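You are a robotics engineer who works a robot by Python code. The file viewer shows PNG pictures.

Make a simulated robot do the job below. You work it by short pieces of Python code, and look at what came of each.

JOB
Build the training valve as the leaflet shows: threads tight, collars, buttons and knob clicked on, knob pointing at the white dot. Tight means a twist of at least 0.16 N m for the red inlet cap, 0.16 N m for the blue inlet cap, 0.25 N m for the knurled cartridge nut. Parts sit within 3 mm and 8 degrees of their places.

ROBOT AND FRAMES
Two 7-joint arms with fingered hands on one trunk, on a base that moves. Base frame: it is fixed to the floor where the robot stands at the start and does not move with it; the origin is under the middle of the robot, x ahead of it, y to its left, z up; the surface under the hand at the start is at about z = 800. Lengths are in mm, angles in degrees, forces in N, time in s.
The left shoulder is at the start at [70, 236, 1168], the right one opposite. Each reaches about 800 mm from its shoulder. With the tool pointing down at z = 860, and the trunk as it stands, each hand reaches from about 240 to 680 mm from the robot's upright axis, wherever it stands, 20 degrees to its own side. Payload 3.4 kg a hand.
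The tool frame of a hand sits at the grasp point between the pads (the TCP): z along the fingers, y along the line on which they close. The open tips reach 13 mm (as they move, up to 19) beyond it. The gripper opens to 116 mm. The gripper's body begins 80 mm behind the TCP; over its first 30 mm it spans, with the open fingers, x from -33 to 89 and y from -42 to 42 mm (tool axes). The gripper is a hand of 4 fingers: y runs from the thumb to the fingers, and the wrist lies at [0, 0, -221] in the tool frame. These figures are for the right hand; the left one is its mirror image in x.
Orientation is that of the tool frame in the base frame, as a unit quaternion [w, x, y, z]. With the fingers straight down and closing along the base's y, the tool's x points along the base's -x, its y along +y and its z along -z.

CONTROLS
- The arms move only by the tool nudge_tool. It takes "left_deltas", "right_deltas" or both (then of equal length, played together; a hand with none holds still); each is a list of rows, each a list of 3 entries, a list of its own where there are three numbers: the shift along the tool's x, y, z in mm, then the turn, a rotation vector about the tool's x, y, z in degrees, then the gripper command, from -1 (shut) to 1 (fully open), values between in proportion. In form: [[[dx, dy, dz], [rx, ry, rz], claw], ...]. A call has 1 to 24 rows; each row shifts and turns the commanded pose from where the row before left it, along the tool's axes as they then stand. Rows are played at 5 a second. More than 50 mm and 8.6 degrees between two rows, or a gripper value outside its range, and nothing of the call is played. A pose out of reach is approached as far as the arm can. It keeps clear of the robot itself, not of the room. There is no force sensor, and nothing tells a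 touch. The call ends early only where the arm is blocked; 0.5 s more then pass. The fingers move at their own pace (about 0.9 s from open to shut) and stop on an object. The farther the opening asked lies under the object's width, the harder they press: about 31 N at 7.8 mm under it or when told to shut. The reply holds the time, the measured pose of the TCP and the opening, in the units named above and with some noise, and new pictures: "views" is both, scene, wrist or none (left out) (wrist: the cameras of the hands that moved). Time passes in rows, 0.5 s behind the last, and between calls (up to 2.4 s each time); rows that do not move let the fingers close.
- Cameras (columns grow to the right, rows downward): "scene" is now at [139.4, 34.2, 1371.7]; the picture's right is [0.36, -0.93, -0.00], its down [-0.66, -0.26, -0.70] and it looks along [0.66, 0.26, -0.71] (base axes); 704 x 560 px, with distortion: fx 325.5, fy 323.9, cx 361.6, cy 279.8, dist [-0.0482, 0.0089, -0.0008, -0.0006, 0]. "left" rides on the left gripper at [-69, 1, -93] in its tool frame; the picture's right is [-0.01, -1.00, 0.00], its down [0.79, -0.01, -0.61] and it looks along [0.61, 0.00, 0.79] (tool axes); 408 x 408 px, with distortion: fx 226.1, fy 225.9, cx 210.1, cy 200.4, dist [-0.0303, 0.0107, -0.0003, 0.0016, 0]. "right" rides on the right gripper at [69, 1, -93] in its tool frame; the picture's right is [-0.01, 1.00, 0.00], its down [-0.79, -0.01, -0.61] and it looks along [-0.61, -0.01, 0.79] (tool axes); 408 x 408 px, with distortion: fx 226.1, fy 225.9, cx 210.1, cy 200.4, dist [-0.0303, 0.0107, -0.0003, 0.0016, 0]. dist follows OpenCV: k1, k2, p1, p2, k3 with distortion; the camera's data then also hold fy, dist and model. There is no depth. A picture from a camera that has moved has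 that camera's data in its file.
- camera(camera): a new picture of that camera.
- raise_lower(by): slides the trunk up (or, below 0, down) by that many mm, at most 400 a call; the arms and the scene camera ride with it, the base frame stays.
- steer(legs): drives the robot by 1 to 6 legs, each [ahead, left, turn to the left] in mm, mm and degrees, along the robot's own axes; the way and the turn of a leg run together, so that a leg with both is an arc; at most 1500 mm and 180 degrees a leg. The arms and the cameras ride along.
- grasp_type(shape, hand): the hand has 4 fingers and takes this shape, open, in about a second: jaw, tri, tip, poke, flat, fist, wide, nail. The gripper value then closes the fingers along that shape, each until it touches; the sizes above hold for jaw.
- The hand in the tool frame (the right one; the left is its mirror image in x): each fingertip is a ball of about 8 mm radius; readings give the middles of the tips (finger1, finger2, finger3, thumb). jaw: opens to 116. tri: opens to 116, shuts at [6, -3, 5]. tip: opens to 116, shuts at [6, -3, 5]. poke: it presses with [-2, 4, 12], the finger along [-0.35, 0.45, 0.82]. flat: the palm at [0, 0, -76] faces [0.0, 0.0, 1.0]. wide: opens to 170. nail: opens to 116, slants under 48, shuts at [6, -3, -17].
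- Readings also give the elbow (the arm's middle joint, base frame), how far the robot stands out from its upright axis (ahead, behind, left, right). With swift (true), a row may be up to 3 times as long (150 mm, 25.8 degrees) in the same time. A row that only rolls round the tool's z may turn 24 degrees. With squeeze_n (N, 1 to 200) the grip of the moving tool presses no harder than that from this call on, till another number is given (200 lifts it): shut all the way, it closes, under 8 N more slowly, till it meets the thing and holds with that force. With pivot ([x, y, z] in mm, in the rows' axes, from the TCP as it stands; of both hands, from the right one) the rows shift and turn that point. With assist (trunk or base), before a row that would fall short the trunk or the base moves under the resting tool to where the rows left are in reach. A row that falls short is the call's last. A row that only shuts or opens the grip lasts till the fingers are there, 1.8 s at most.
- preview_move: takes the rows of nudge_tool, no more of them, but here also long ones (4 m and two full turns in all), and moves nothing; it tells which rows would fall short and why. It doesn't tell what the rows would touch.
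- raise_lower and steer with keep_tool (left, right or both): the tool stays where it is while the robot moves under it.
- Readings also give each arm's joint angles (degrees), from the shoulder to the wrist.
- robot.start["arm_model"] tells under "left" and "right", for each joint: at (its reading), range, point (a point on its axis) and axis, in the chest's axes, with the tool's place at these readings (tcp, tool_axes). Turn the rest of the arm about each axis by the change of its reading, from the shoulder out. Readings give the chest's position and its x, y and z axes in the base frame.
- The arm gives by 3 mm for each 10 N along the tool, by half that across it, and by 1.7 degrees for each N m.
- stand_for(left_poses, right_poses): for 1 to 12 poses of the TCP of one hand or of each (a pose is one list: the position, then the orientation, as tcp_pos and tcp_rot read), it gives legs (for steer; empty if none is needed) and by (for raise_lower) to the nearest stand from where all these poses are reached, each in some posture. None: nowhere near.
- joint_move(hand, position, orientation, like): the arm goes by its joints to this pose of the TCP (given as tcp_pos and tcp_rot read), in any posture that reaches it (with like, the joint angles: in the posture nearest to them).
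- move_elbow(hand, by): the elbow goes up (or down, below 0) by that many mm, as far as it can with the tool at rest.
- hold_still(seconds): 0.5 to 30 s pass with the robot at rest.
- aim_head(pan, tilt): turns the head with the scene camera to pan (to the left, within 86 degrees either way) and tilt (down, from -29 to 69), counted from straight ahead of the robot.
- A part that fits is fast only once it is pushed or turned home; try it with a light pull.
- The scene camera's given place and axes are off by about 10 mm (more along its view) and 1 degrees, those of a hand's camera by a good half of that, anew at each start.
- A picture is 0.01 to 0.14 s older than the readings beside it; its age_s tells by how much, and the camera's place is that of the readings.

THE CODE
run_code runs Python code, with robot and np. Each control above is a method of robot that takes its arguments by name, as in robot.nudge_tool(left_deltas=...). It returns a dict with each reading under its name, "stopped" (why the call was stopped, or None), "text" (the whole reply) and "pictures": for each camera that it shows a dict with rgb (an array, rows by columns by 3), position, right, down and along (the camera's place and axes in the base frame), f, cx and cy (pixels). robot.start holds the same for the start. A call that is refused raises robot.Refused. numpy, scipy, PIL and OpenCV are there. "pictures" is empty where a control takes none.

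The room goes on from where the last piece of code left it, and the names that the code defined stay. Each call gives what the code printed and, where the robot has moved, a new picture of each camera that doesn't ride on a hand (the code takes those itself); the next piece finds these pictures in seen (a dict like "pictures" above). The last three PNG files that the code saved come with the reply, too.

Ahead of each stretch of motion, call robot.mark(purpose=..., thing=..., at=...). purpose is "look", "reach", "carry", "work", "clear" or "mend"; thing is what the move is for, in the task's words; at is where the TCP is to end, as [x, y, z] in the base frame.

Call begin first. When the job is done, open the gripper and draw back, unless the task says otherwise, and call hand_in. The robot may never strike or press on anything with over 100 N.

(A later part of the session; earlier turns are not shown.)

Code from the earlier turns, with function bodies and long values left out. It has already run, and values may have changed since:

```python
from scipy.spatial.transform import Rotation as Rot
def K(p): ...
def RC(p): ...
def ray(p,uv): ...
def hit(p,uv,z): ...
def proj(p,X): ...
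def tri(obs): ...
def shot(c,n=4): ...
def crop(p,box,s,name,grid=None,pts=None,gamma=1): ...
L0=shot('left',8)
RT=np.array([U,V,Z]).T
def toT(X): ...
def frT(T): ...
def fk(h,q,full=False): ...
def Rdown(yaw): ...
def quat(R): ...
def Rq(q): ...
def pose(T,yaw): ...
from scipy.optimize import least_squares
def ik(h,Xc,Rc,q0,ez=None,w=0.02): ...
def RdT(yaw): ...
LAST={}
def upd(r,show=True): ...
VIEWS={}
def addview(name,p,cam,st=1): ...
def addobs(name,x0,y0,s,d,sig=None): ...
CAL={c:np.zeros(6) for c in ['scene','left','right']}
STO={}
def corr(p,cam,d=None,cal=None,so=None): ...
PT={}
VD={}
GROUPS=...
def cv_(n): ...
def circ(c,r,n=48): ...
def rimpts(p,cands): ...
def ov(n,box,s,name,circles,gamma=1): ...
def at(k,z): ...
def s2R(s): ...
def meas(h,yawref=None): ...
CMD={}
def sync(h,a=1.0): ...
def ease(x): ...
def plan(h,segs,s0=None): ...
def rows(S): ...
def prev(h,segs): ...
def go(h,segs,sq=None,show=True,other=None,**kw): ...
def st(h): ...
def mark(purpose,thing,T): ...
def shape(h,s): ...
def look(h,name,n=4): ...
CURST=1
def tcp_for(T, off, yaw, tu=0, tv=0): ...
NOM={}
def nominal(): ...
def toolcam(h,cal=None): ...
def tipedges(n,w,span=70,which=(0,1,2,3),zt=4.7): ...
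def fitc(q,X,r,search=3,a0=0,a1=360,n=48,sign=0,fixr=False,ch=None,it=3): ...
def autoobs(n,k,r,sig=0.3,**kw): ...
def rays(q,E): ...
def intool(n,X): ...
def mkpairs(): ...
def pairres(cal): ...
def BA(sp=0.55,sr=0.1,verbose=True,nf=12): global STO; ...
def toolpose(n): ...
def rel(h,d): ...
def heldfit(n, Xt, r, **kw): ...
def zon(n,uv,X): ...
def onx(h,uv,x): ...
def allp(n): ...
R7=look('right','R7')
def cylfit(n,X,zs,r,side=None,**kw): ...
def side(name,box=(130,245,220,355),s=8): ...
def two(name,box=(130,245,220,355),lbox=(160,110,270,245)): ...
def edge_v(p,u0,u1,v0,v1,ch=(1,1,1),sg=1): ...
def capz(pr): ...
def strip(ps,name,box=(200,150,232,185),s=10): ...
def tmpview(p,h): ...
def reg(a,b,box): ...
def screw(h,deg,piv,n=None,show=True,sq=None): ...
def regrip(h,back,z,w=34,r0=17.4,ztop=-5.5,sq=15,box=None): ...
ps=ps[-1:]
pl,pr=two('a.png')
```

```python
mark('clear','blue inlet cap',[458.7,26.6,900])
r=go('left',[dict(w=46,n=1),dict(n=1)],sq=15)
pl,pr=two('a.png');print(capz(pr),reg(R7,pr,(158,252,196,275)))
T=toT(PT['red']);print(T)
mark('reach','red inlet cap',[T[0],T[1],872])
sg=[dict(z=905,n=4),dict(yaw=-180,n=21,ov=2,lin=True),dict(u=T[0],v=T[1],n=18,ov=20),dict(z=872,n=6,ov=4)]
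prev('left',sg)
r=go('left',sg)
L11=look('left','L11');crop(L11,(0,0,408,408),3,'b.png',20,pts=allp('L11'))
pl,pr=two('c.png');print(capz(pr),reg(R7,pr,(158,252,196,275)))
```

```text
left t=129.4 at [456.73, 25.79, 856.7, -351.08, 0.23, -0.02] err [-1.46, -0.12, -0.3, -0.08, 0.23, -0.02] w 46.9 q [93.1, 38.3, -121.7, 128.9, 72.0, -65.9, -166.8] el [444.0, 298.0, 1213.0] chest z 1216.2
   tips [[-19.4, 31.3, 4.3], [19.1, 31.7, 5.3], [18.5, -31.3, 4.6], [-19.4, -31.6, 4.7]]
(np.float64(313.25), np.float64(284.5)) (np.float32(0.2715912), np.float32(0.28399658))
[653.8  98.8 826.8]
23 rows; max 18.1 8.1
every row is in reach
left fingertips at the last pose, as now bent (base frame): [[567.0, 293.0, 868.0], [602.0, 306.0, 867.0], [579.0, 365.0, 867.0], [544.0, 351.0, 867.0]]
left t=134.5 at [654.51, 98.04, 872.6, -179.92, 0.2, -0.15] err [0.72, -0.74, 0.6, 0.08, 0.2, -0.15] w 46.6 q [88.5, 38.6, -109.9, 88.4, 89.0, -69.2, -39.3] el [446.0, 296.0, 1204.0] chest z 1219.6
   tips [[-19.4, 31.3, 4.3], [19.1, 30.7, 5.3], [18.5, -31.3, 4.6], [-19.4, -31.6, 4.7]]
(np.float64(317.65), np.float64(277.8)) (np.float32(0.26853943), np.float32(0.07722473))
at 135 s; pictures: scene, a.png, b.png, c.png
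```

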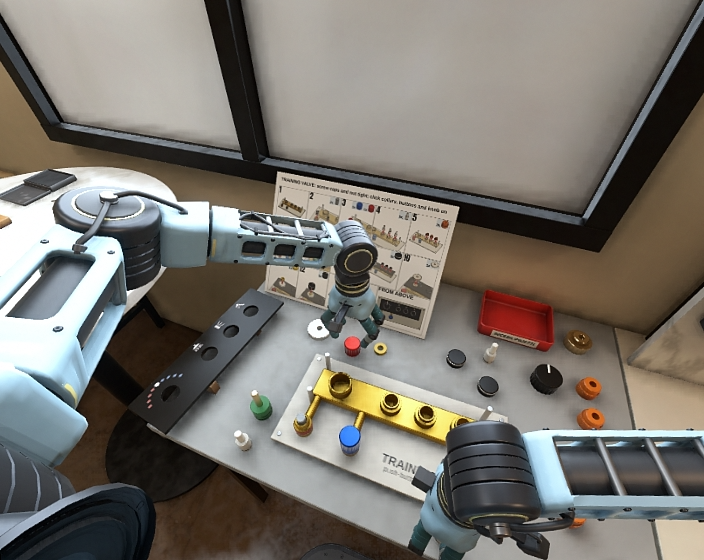

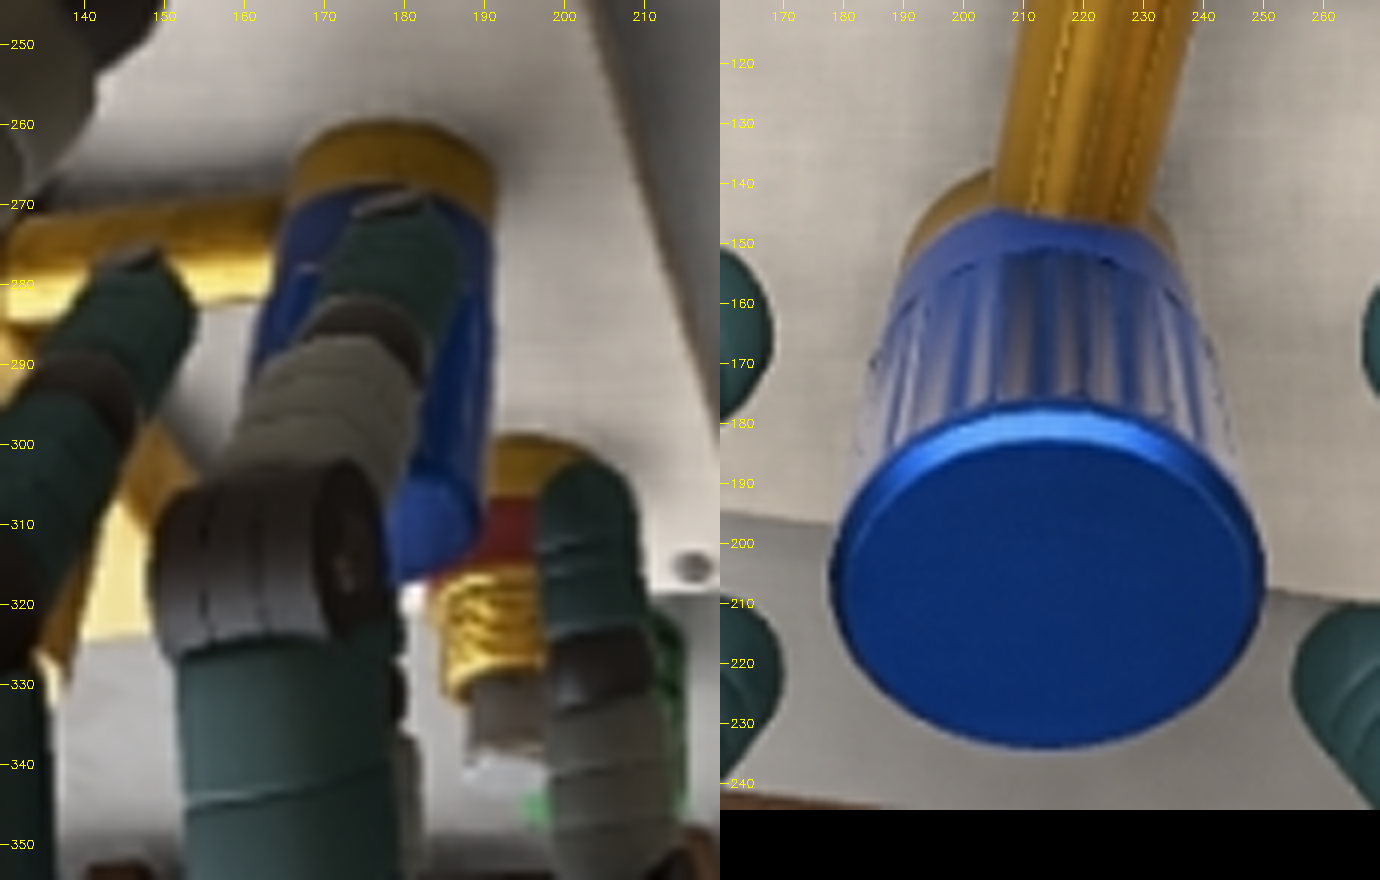

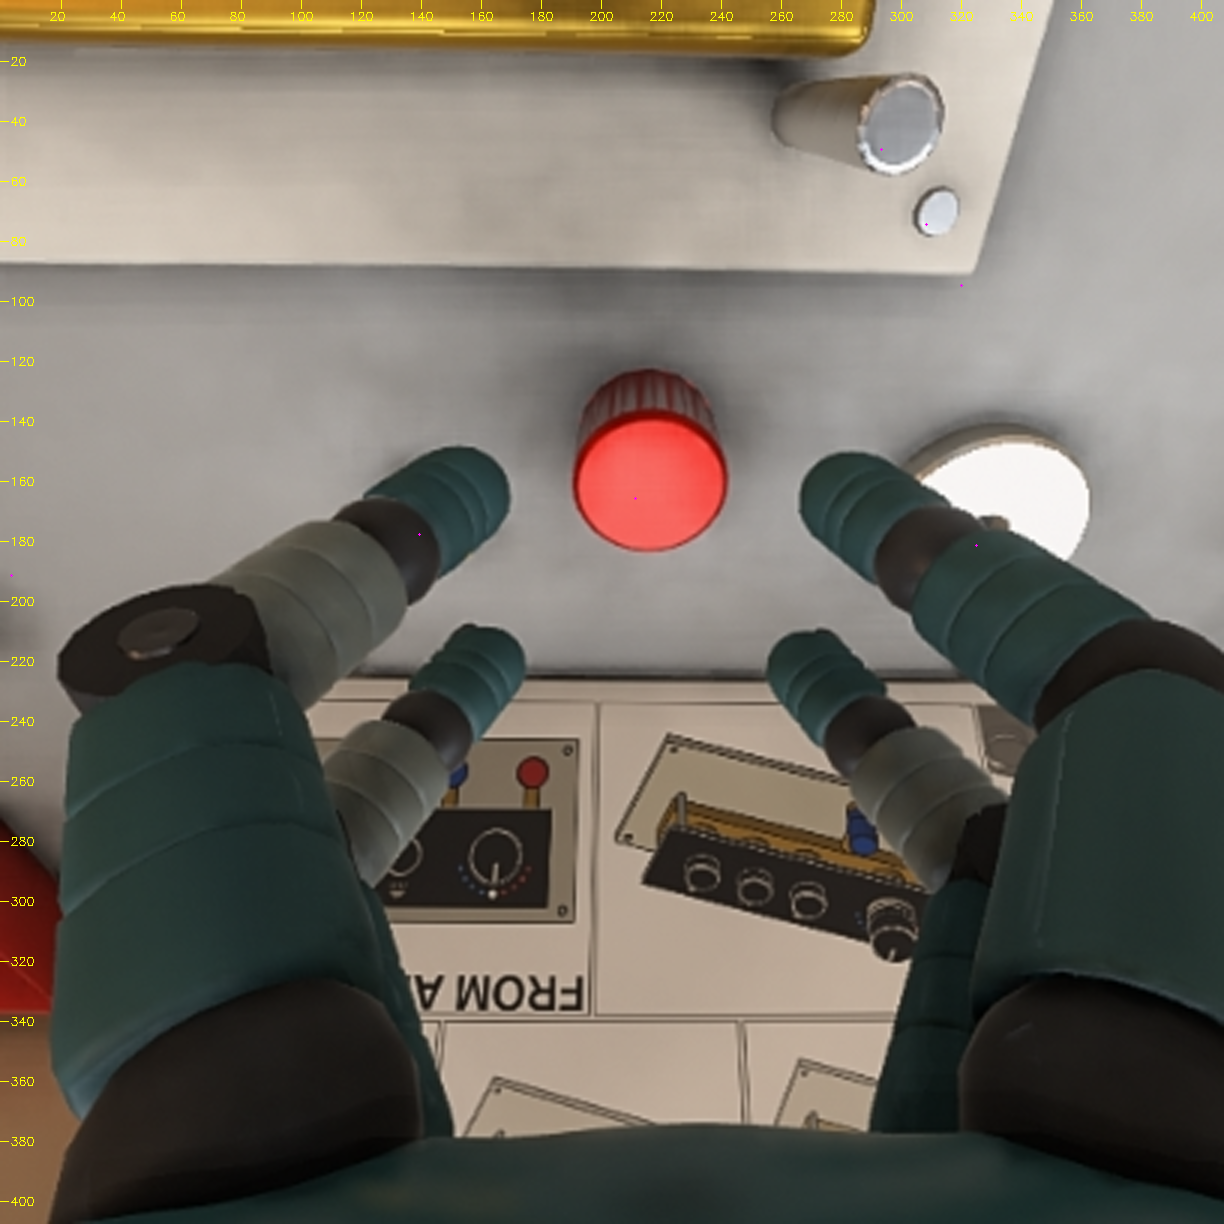

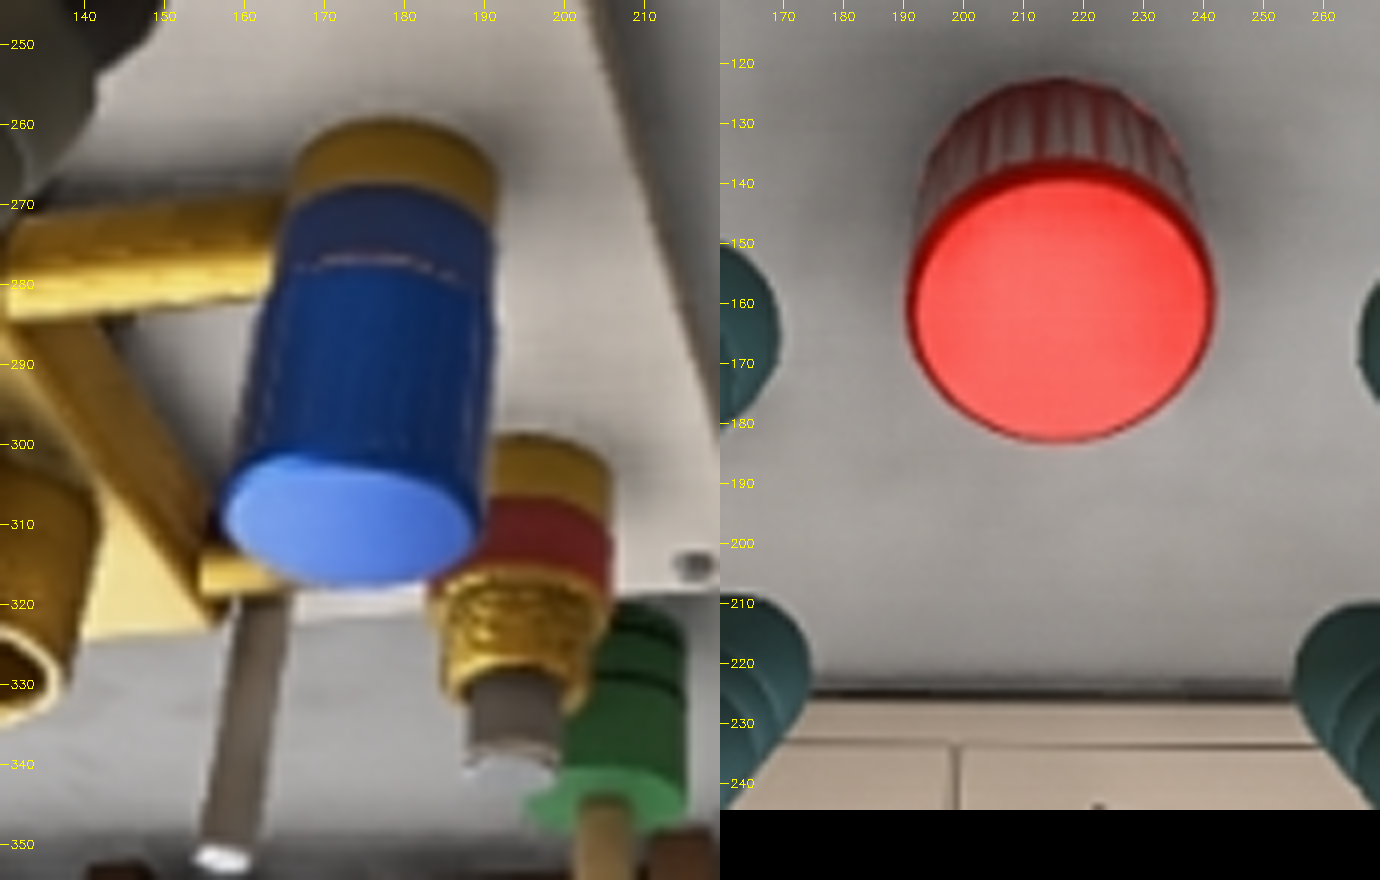

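```python
del VIEWS['tmp']
for n,v in VIEWS.items():
    if 'tcp' in v:
        t,R=v['tcp'];Rm=RT.T@R
        print(n,'yaw %4.0f'%np.degrees(np.arctan2(-Rm[0,1],Rm[1,1])),np.round(R.T@(v['p']['position']-t),1).tolist(),np.round(np.degrees(Rot.from_matrix(RC(NOM[v['cam']]).T@R.T@RC(v['p'])).as_rotvec()),2).tolist())
o=fitc('L11',PT['red'],17.5,search=8);print(o['T'],o['r'],toT(PT['red']),intool('L11',o['c']))
```

```text
L0 yaw  -21 [-67.8, 2.2, -91.2] [-0.03, -0.04, -0.04]
R0 yaw  -21 [69.7, -0.4, -93.4] [0.02, 0.07, -0.2]
L1 yaw   -0 [-67.5, 3.1, -91.5] [-0.14, 0.11, -0.05]
R1 yaw   -0 [68.1, 2.1, -93.1] [-0.02, 0.04, -0.01]
L2 yaw  -70 [-68.5, 0.9, -90.6] [0.04, -0.03, 0.07]
L3 yaw  -70 [-66.9, -0.4, -90.4] [0.01, -0.02, 0.05]
L4 yaw  -70 [-67.7, 0.7, -89.3] [-0.02, -0.07, 0.01]
L5 yaw  -35 [-66.9, 0.6, -91.9] [-0.04, 0.03, -0.02]
L6 yaw  -35 [-69.0, -0.6, -90.6] [-0.16, -0.13, 0.02]
L7 yaw  -35 [-68.0, 0.9, -91.6] [-0.13, 0.08, -0.0]
R2 yaw  135 [69.1, 0.3, -93.0] [0.08, 0.02, -0.03]
L8 yaw  -15 [-66.8, 0.5, -92.0] [0.24, 0.11, 0.04]
R3 yaw  135 [70.3, 1.7, -92.3] [0.05, -0.11, 0.05]
R4 yaw  125 [66.7, -1.2, -92.4] [-0.05, 0.05, 0.1]
R5 yaw  125 [70.4, -0.4, -93.8] [-0.08, -0.01, 0.11]
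L9 yaw  -15 [-67.9, 0.8, -89.8] [0.22, 0.03, 0.05]
R6 yaw   80 [69.0, 0.3, -93.1] [-0.03, -0.01, 0.01]
L10 yaw  -15 [-66.5, 1.5, -92.6] [0.01, -0.07, -0.12]
R7 yaw   80 [69.0, 0.4, -93.1] [0.03, -0.06, -0.03]
L11 yaw -180 [-71.1, -1.3, -89.9] [0.11, 0.15, -0.0]
[651.9 102.2 826.8] 16.454696629754146 [653.8  98.8 826.8] [ 1.1 -1.4 44.5]
at 135 s; pictures: none, as the robot has not moved
```

```python
MB={}
def nominal():
  for h in ['left','right']:
    vs=[v for n,v in VIEWS.items() if v['cam']==h and 'tcp' in v]
    for v in vs: v['p'].setdefault('raw',np.array(v['p']['position'],float))
    m0=np.array([-69 if h=='left' else 69,0.7,-93.])
    A=np.vstack([np.hstack([v['tcp'][1],np.eye(3)]) for v in vs]+[np.hstack([np.eye(3)*3,np.zeros((3,3))])])
    b=np.concatenate([v['p']['raw']-v['tcp'][0] for v in vs]+[m0*3]);x=np.linalg.lstsq(A,b,rcond=None)[0];MB[h]=(x[:3],x[3:])
    for v in vs: v['p']['position']=0.55*(v['p']['raw']-x[3:])+0.45*(v['tcp'][0]+v['tcp'][1]@x[:3])
    Rm=Rot.from_matrix([v['tcp'][1].T@RC(v['p']) for v in vs]).mean().as_matrix()
    q={k:L0[k] for k in ['f','fy','cx','cy','dist']};q['position']=x[:3];q['right'],q['down'],q['along']=Rm.T;q['tool']=True;NOM[h]=q
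def corr(p,cam,d=None,cal=None,so=None):
    c=CAL[cam] if cal is None else cal
    R=RC(p); o=np.array(p['position'],float)
    o=o+R@c[:3]; R=R@Rot.from_rotvec(np.radians(c[3:6])).as_matrix()
    if not p.get('tool'): o=o+c[6:9]
    if d is not None:
        o=o+d[:3]; R=Rot.from_rotvec(np.radians(d[3:])).as_matrix()@R
    if so is not None:
        Rz=Rot.from_euler('z',so[2],degrees=True).as_matrix(); o=Rz@o+np.array([so[0],so[1],0]); R=Rz@R
    q=dict(p);q['position']=o;q['right'],q['down'],q['along']=R.T; return q
for c in CAL: CAL[c]=np.r_[CAL[c][:6],0,0,0]
def BA(sp=0.55,sr=0.1,verbose=True,nf=12):
    global STO
    VIEWS.pop('tmp',None);nominal()
    cnt={}
    for v in VIEWS.values():
        for k in v['obs']: cnt[k]=cnt.get(k,0)+1
    names=[k for k in cnt if cnt[k]>=2]; vn=[n for n in VIEWS if any(k in names for k in VIEWS[n]['obs'])]; cams=list(CAL); sts=sorted({VIEWS[n]['st'] for n in vn}-{1})
    for k in names:
        if k not in PT: PT[k]=tri([(cv_(n),np.array(v['obs'][k][:2])) for n,v in VIEWS.items() if k in v['obs']])[0]
    x0=np.concatenate([np.concatenate([CAL[c] for c in cams]),np.concatenate([VD.get(n,np.zeros(6)) for n in vn]),np.concatenate([STO.get(s,np.zeros(3)) for s in sts]),np.concatenate([PT[k] for k in names])])
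    def un(x):
        i=0;cal={};vd={};so={}
        for c in cams: cal[c]=x[i:i+9];i+=9
        for n in vn: vd[n]=x[i:i+6];i+=6
        for s in sts: so[s]=x[i:i+3];i+=3
        return cal,vd,so,dict(zip(names,x[i:].reshape(-1,3)))
    cache={}
    KS={n:[k for k in VIEWS[n]['obs'] if k in names] for n in vn};OB={n:np.array([VIEWS[n]['obs'][k] for k in KS[n]]) for n in vn}
    def f(x,rep=False):
        cal,vd,so,pt=un(x);e=[]
        for n in vn:
            v=VIEWS[n];ks=KS[n];PP=np.array([pt[k] for k in ks]);sv=so.get(v['st'])
            key=vd[n].tobytes()+cal[v['cam']].tobytes()+PP.tobytes()+(sv.tobytes() if sv is not None else b'')
            o=OB[n]
            if (n,key) not in cache: cache[n,key]=proj(corr(v['p'],v['cam'],vd[n],cal[v['cam']],sv),PP)-o[:,:2]
            d=cache[n,key]
            e+=[(d/o[:,2:]).ravel()]
            if rep and (rep==2 or n in vn[-2:] or np.abs(d).max()>1.6): print(n,'rms %.2f'%np.sqrt((d**2).mean()),'vd',np.round(vd[n],2).tolist(),{k:np.round(dd,1).tolist() for k,dd in zip(ks,d) if np.abs(dd).max()>1.2})
            e+=[vd[n][:3]/sp,vd[n][3:]/sr]
        for c in cams:
            s=(7,0.7,1.) if c=='scene' else (4,0.4,1.5)
            e+=[cal[c][:3]/s[0],cal[c][3:6]/s[1],cal[c][6:]/s[2]]
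        key=np.r_[cal['left'],cal['right']].tobytes()
        if key not in cache: cache[key]=pairres(cal)
        e+=[cache[key]]
        for s in sts: e+=[so[s]/np.array([2,2,.15])]
        for g in GROUPS:
            zs=np.array([pt[k][2] for k in g if k in pt])
            if len(zs): e+=[(zs-zs.mean())/0.2]
        return np.concatenate(e)
    s=least_squares(f,x0,loss='soft_l1',f_scale=2,x_scale='jac',max_nfev=nf)
    cal,vd,so,pt=un(s.x);CAL.update(cal);VD.update(vd);STO=so;PT.update(pt)
    if verbose:
        f(s.x,verbose)
        for i,c in enumerate(cams): print(c,np.round(CAL[c][:6],2).tolist(),'bias T',toT(CAL[c][6:]))
        print(so,'cost',s.cost)
def look(h,name,n=4):
    p=shot(h,n); addview(name,p,h,CURST); VIEWS[name]['tcp']=(np.array(LAST[h+'_tcp_pos']),Rq(LAST[h+'_tcp_rot'])); nominal(); return p
nominal();print({h:(MB[h][0],toT(MB[h][1])) for h in MB})
o=fitc('L11',PT['red'],17.5,search=8);o=fitc('L11',o['c'],17.5,search=2.5,a0=-60,a1=60+60,fixr=False)
addobs('L11',0,0,3,dict(pBL=(901,123),sBL=(937,211),bBL=(974,273),red=(650,484)),0.4)
BA(verbose=2,nf=25)
for k in ['red','inR','inB','pFL','white1','white2','p1','p2','p3','big']: print(k,toT(PT[k]))
print(intool('L11',PT['red']),toolpose('L11')[0],toolcam('left')['position'],toolcam('right')['position'])
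```

```text
{'left': (array([-69.1,   0.7, -93. ]), array([-1.3,  1.1, -2.1])), 'right': (array([ 69.1,   0.6, -93. ]), array([0.3, 0.2, 0. ]))}
S0 rms 0.25 vd [-0.28, -0.08, 0.33, -0.01, 0.03, -0.01] {}
L0 rms 0.25 vd [-0.1, -0.09, -0.01, -0.02, 0.03, -0.04] {}
R0 rms 0.34 vd [0.39, 0.17, 0.08, 0.03, -0.08, -0.01] {}
S1 rms 0.22 vd [0.23, 0.16, -0.36, 0.01, -0.04, 0.0] {}
L1 rms 0.33 vd [0.14, -0.01, -0.3, 0.01, -0.11, -0.05] {'big': [-0.1, 1.4]}
R1 rms 0.24 vd [0.27, -0.27, 0.2, 0.01, -0.05, -0.0] {}
L2 rms 0.15 vd [-0.05, 0.12, -0.09, 0.04, 0.02, -0.01] {}
L3 rms 0.16 vd [-0.13, -0.53, -0.3, -0.05, -0.02, -0.02] {}
L5 rms 0.08 vd [-0.31, 0.33, 0.18, 0.02, 0.01, 0.06] {}
L7 rms 0.25 vd [0.64, 0.72, 0.05, 0.05, -0.03, 0.03] {}
R2 rms 0.22 vd [-0.16, 0.26, -0.09, 0.01, -0.02, -0.0] {}
L8 rms 0.19 vd [0.02, -0.11, 0.1, -0.04, 0.02, -0.03] {}
R4 rms 0.26 vd [-0.12, 0.36, 0.23, 0.03, -0.0, -0.0] {}
R5 rms 0.24 vd [0.01, -0.27, -0.05, -0.02, -0.0, 0.01] {}
L10 rms 0.12 vd [-0.33, -0.13, 0.1, -0.0, 0.03, 0.05] {}
R7 rms 0.15 vd [-0.37, -0.23, -0.29, -0.07, 0.01, 0.01] {}
L11 rms 0.15 vd [0.21, -0.33, 0.21, -0.01, -0.0, 0.0] {}
scene [1.64, 3.8, 2.7, 0.23, 0.64, -0.09] bias T [-0.   0.3 -0.1]
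left [-4.2, -1.87, -0.06, 0.28, 0.51, -0.23] bias T [-0.1 -0.7 -0.3]
right [2.54, 0.88, 4.24, -0.09, -0.06, -0.03] bias T [0.2 0.  0.5]
{0: array([ 0. , -0.1, -0. ])} cost 60.62893151991817
red [653.6  98.7 826.9]
inR [460.  116.1 849.1]
inB [459.6  26.3 849.1]
pFL [509.2 124.1 868.9]
white1 [397.9 202.5 857.8]
white2 [ 389.4 -151.   857.8]
p1 [546.8 -18.5 855.4]
p2 [546.9 -83.3 855.4]
p3 [ 547.  -148.5  855.4]
big [546.7  80.6 853.7]
[-0.4 -0.8 44.9] [653.9  97.7 871.8] [-70.6   4.9 -91.9] [ 65.8   3.1 -90.2]
at 135 s; pictures: none, as the robot has not moved
```

```python
t=intool('L11',PT['red']);p=rel('left',[t[0],t[1],t[2]-0.4]);mark('reach','red inlet cap',p)
r=go('left',[dict(p=p,w=44,n=6),dict(w=0,n=1),dict(n=2)],sq=15)
L12=look('left','L12');o=heldfit('L12',[0,0,-1.5],17.4,search=4);print(o['t'],o['r'],o['res'])
crop(L12,(160,110,270,245),6,'a.png',10,pts=o['E'])
```

```text
left t=138.1 at [653.28, 99.28, 827.3, -180.03, 0.2, -0.16] err [-0.11, -0.35, -0.22, -0.03, 0.2, -0.16] w 12.1 q [83.1, 36.3, -110.7, 83.8, 86.4, -64.9, -40.2] el [451.0, 288.0, 1179.0] chest z 1219.6
   tips [[-19.2, 10.0, 4.5], [18.8, 10.6, 2.4], [19.3, -12.9, 4.0], [-19.8, -11.4, 2.3]]
[ 1.  -1.6 -1.5] 16.9793723651037 0.239497861791281
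at 138 s; pictures: scene, a.png
```

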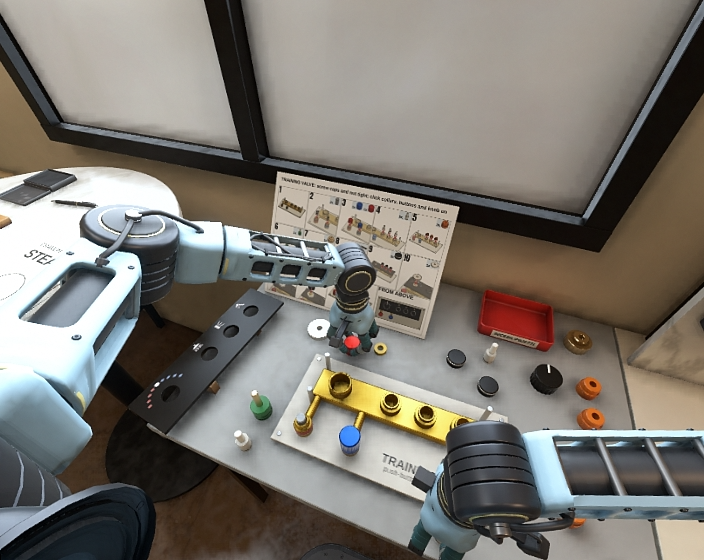

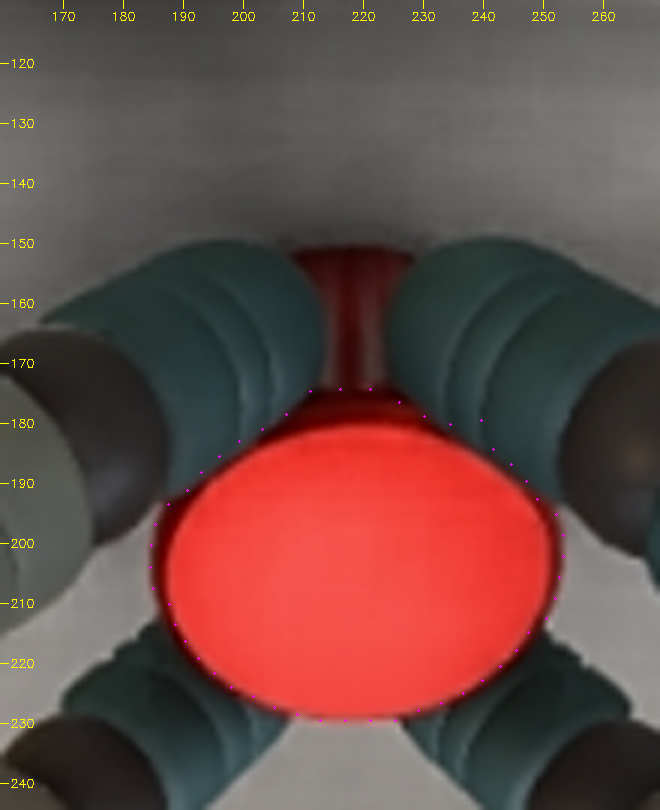

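```python
T=toT(PT['inR'])-toT(CAL['left'][6:]);p=tcp_for([T[0],T[1],868],[0.5,-1.2,26.5],4);print(p)
mark('carry','red inlet cap',p)
sg=[dict(z=913,n=7),dict(yaw=4,n=22,ov=5,lin=True),dict(u=p[0],v=p[1],n=16,ov=19),dict(z=p[2],n=6,ov=3)]
prev('left',sg)
r=go('left',sg)
L13=look('left','L13');R8=look('right','R8')
crop(L13,(0,0,408,408),3,'a.png',20,pts=allp('L13'))
o=heldfit('L13',[0,0,-1.5],17.4,search=4);print(o['t'],o['r'],o['res']);print(intool('L13',PT['inR']))
RB=(150,280,240,378)
pl,pr=two('b.png',RB)
```

```text
[460.5 118.1 894.5]
24 rows; max 19.0 8.4
every row is in reach
left fingertips at the last pose, as now bent (base frame): [[399.0, 294.0, 890.0], [364.0, 279.0, 891.0], [374.0, 257.0, 890.0], [408.0, 276.0, 891.0]]
left t=143.6 at [459.32, 116.47, 894.0, 3.61, -0.3, 0.28] err [-1.19, -1.61, -0.5, -0.39, -0.3, 0.28] w 10.4 q [91.5, 66.7, -114.3, 137.9, 73.1, -74.3, 167.2] el [350.0, 390.0, 1206.0] chest z 1214.8
   tips [[-18.5, 8.5, 4.0], [18.9, 10.5, 4.3], [19.3, -12.9, 4.0], [-19.1, -9.7, 2.8]]
[ 0.9 -1.  -1.5] 17.303615635587917 0.12686571705353875
[-0.6 -0.8 44.7]
at 144 s; pictures: scene, a.png, b.png
```

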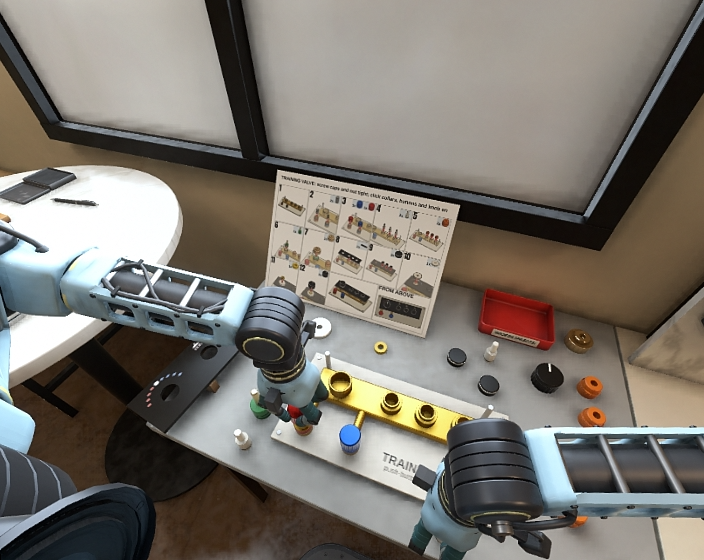

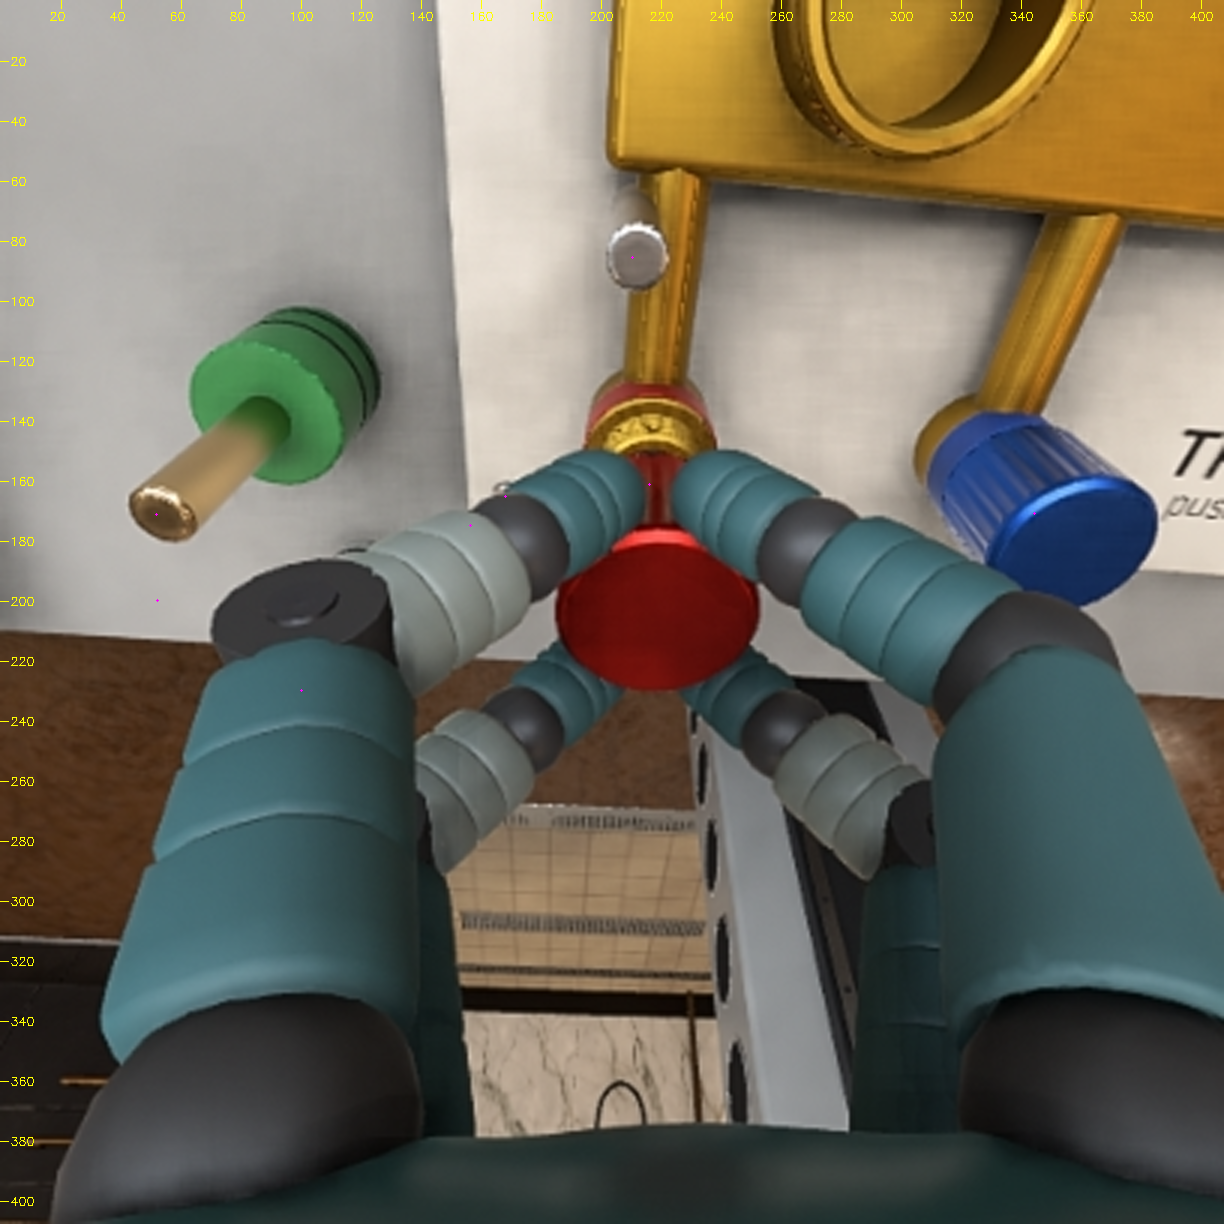

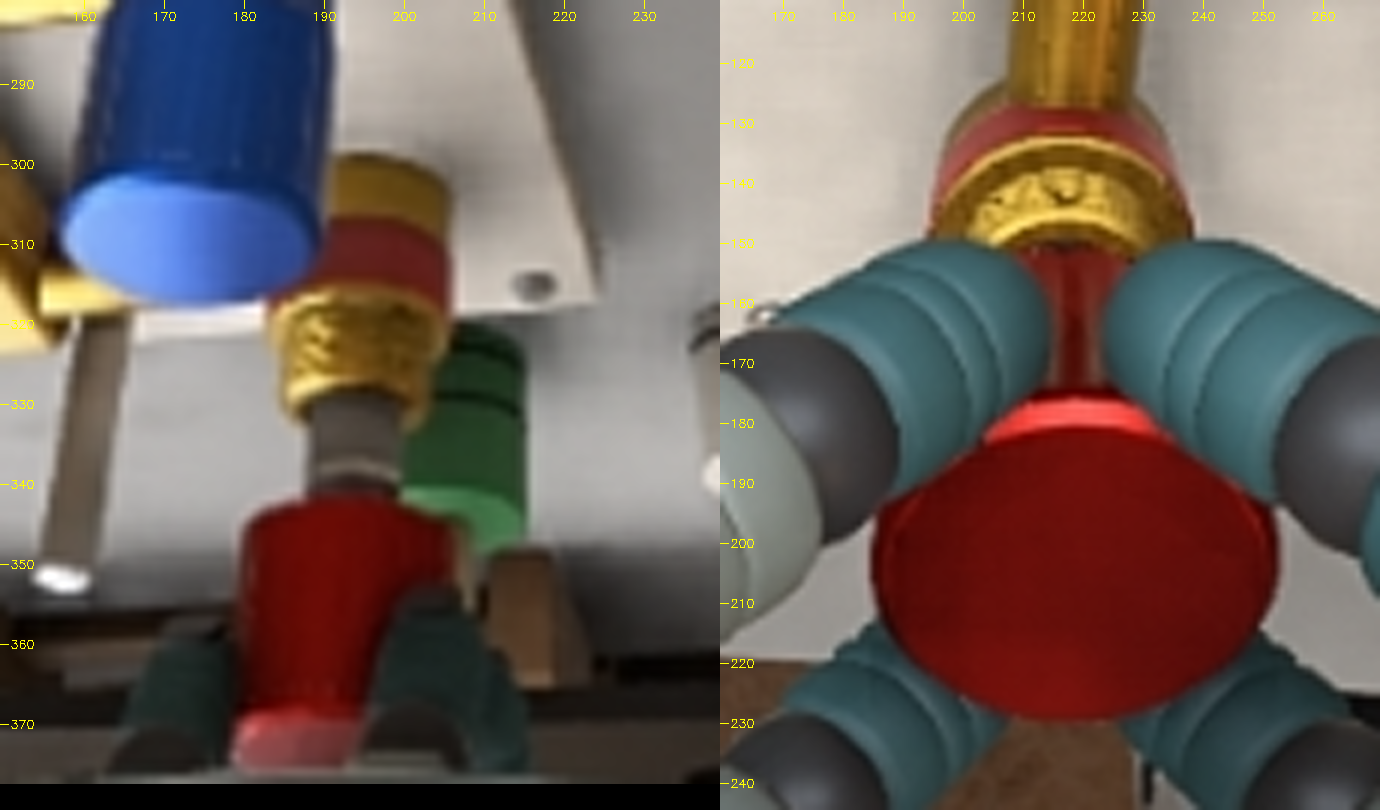

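```python
o2=autoobs('L13','pFL',4.8,search=3,sig=.4);addobs('L13',0,0,3,dict(green=(162,514)),0.5)
BA()
t=intool('L13',PT['inR']);print(t,toolpose('L13')[0])
d=t[:2]-np.array([0.8,-1.0]);print(d)
assert np.abs(d).max()<3
p=rel('left',[d[0],d[1],894.5-867.5]);mark('carry','red inlet cap',p)
r=go('left',[dict(u=p[0],v=p[1],n=2),dict(z=p[2],n=9,ov=2)])
pl,pr=two('a.png',RB)
```

```text
L13 pFL T [508.97, 122.87, 868.94] r 4.40 res 0.25 was [509.2 124.1 868.9]
L11 rms 0.15 vd [0.35, -0.34, 0.21, -0.02, -0.01, -0.0] {}
L13 rms 0.15 vd [-0.19, 0.69, -0.03, 0.05, 0.01, 0.02] {}
scene [1.84, 3.78, 2.6, 0.23, 0.63, -0.1] bias T [-0.   0.3 -0.1]
left [-4.22, -1.86, -0.25, 0.27, 0.53, -0.23] bias T [-0.2 -0.7 -0.4]
right [2.5, 0.79, 4.24, -0.1, -0.06, -0.03] bias T [0.2 0.  0.6]
{0: array([ 0.1, -0.1, -0. ])} cost 62.37485769015445
[-0.5 -1.9 44.4] [459.5 117.8 893.6]
[-1.3 -0.9]
left t=146.1 at [460.09, 117.89, 869.1, 3.94, -0.1, 0.13] err [-1.77, 0.6, 1.6, -0.06, -0.1, 0.13] w 10.8 q [87.8, 64.8, -115.8, 135.3, 68.9, -71.5, 168.3] el [359.0, 383.0, 1197.0] chest z 1215.0
   tips [[-18.5, 8.5, 4.0], [18.9, 10.5, 4.3], [19.3, -12.9, 4.0], [-19.1, -9.7, 2.8]]
at 146 s; pictures: scene, a.png
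```

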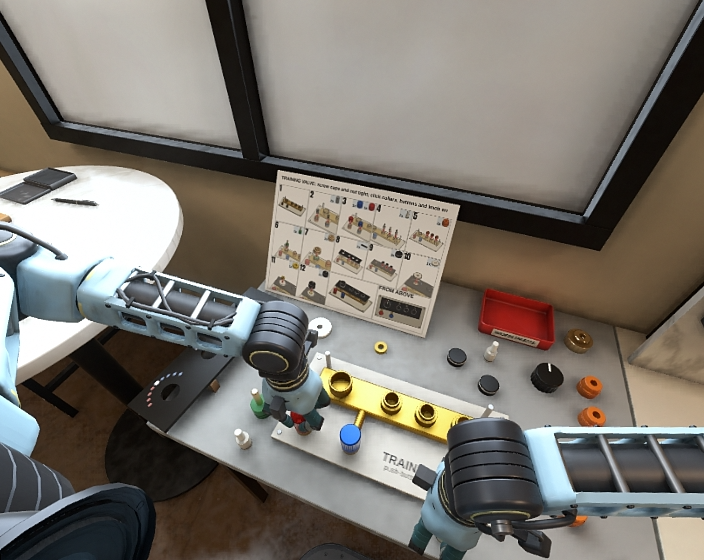

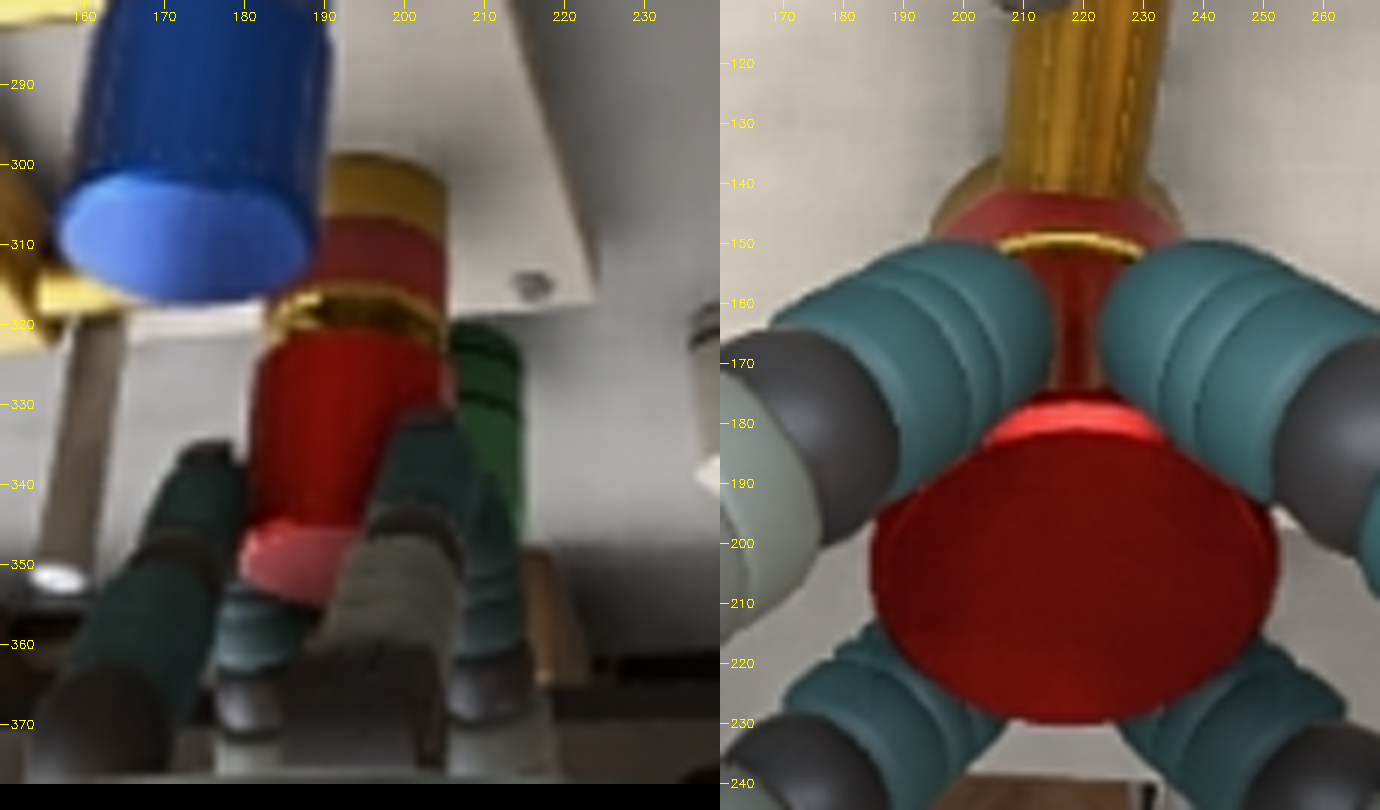

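```python
def screw(h,deg,piv=(0,0,0),n=None,show=True,sq=None,vmax=22):
    n=n or max(2,int(np.ceil(abs(deg)/vmax))+2)
    wts=np.minimum(np.minimum(np.arange(1,n+1),np.arange(n,0,-1))/2.5,1);e=wts/wts.sum()*deg
    assert np.abs(e).max()<23.9
    c=CMD[h];ax=c[:3]+RT.T@s2R(c)@np.array(piv,float)
    kw={} if sq is None else dict(squeeze_n=sq)
    r=robot.nudge_tool(**{h+'_deltas':[[[0,0,0],[0,0,float(x)],float(np.clip(c[6]/58-1,-1,1))] for x in e]},pivot=[float(x) for x in piv],**kw)
    upd(r,False);c[3]-=deg;c[:3]=ax-RT.T@s2R(c)@np.array(piv,float)
    if r['stopped']: print('STOPPED',r['stopped'],r['text'])
    if show: st(h)
    return r
mark('work','red inlet cap',CMD['left'])
go('left',[dict(du=-0.9,dv=0.2,dz=-1,n=1)],show=False)
screw('left',340,[0.8,-1,0])
pl,pr=two('a.png',RB)
```

```text
left t=151.3 at [460.55, 118.24, 868.1, -335.81, -0.12, 0.11] err [-0.0, 0.57, 1.6, 0.19, -0.12, 0.11] w 11.6 q [95.6, 62.2, -125.0, 135.1, 69.5, -67.4, -169.3] el [370.0, 378.0, 1217.0] chest z 1218.1
   tips [[-19.2, 8.3, 2.8], [18.9, 10.5, 4.3], [18.7, -12.2, 3.2], [-19.1, -9.7, 2.8]]
at 151 s; pictures: scene, a.png
```

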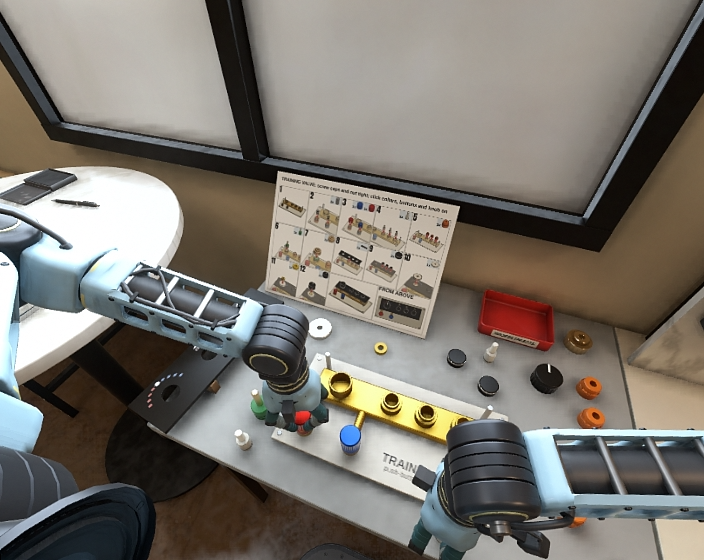

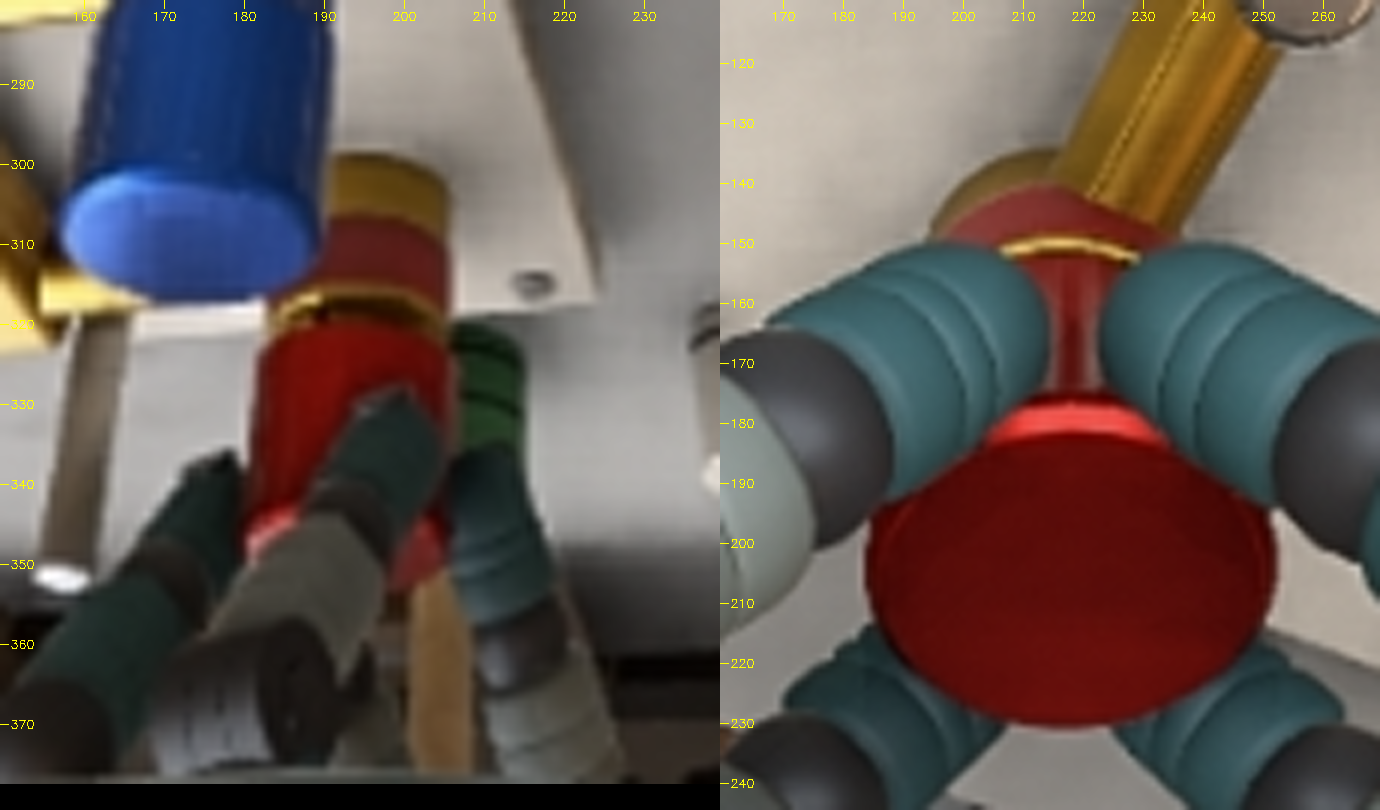

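```python
AX=rel('left',[0.8,-1,0]);print(AX)
def backturn(h,ax,zup,zgrip,back,w,r0,ztop):
    go(h,[dict(w=w,n=1),dict(u=ax[0],v=ax[1],z=zup,n=2)],show=False)
    screw(h,-back,show=False)
    go(h,[dict(z=zgrip,n=2)],show=False)
    p=shot(h,3);o=heldfit(tmpview(p,h),[0,0,ztop],r0,search=4);del VIEWS['tmp']
    k=r0/o['r'];t=toolcam(h)['position'];c=t+(o['t']-t)*k
    print('open',o['t'],round(o['r'],2),round(o['res'],2),'by size',c)
    return p,o,c
mark('work','red inlet cap',[AX[0],AX[1],868])
p,o,c=backturn('left',AX,876,868,340,30,17.4,-1.5)
pl,pr=two('a.png',RB)
```

```text
[460.2 116.4 866.5]
open [ 0.4  1.1 -1.5] 17.25 0.13 by size [ 1.   1.1 -0.7]
at 158 s; pictures: scene, a.png
```

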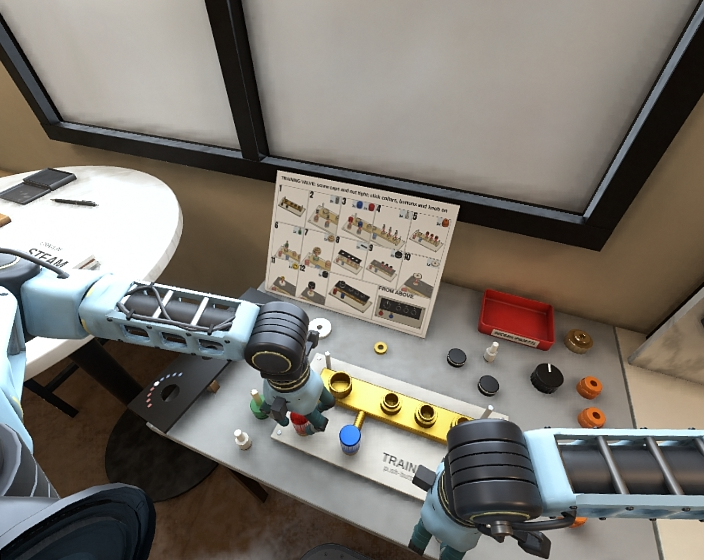

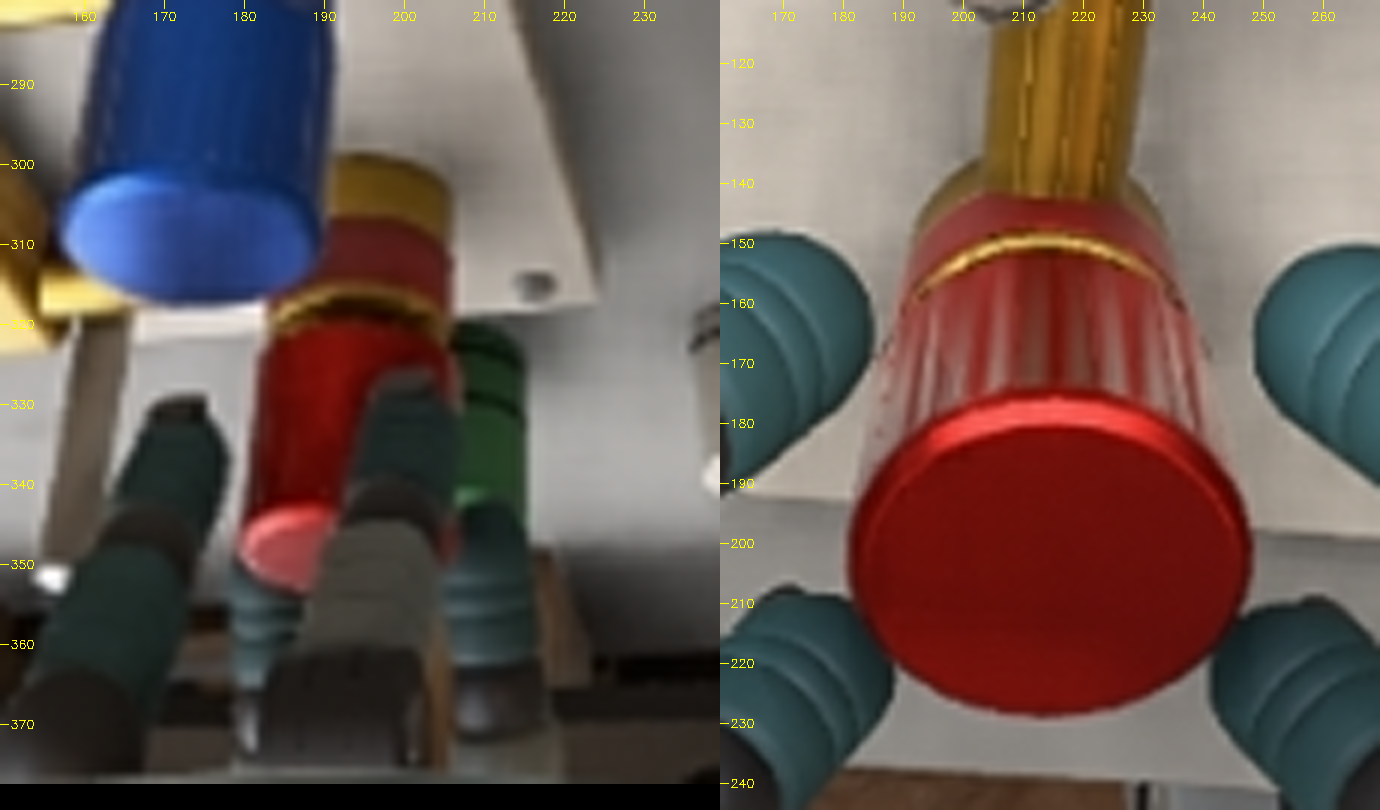

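```python
def gripturn(h,c,deg,sq=15,dz=-1.5,kx=0.8):
    p=rel(h,[np.clip(c[0]*kx,-1.5,1.5),np.clip(c[1],-2,2),0])
    go(h,[dict(p=p,n=1),dict(w=0,n=1),dict(dz=dz,n=2)],sq=sq,show=False)
    tp=np.array(LAST[h+'_fingertips']);ya=(tp[0,1]-tp[3,1])/2;yb=(tp[1,1]-tp[2,1])/2
    x=(yb**2-ya**2)/76*(1 if h=='left' else -1);piv=[float(np.clip(x,-2.2,2.2)),float(tp[:,1].mean()*0.7),0];print('tips',tp.tolist(),'piv',np.round(piv,1))
    if deg: screw(h,deg,piv)
    return p,piv
AX,piv=gripturn('left',c,340)
pl,pr=two('a.png',RB)
```

```text
tips [[-19.7, 11.2, 2.6], [17.9, 10.8, 4.3], [19.2, -10.5, 4.7], [-20.2, -11.8, 3.4]] piv [-0.2 -0.1  0. ]
left t=164.5 at [458.54, 117.21, 865.1, -336.22, 0.34, 0.01] err [-0.83, -0.16, -1.4, -0.22, 0.34, 0.01] w 11.8 q [97.6, 61.0, -127.8, 135.2, 69.1, -66.1, -168.4] el [372.0, 374.0, 1220.0] chest z 1218.3
   tips [[-19.7, 11.2, 2.6], [18.8, 10.6, 3.6], [19.2, -10.5, 4.7], [-20.4, -11.0, 4.0]]
at 164 s; pictures: scene, a.png
```

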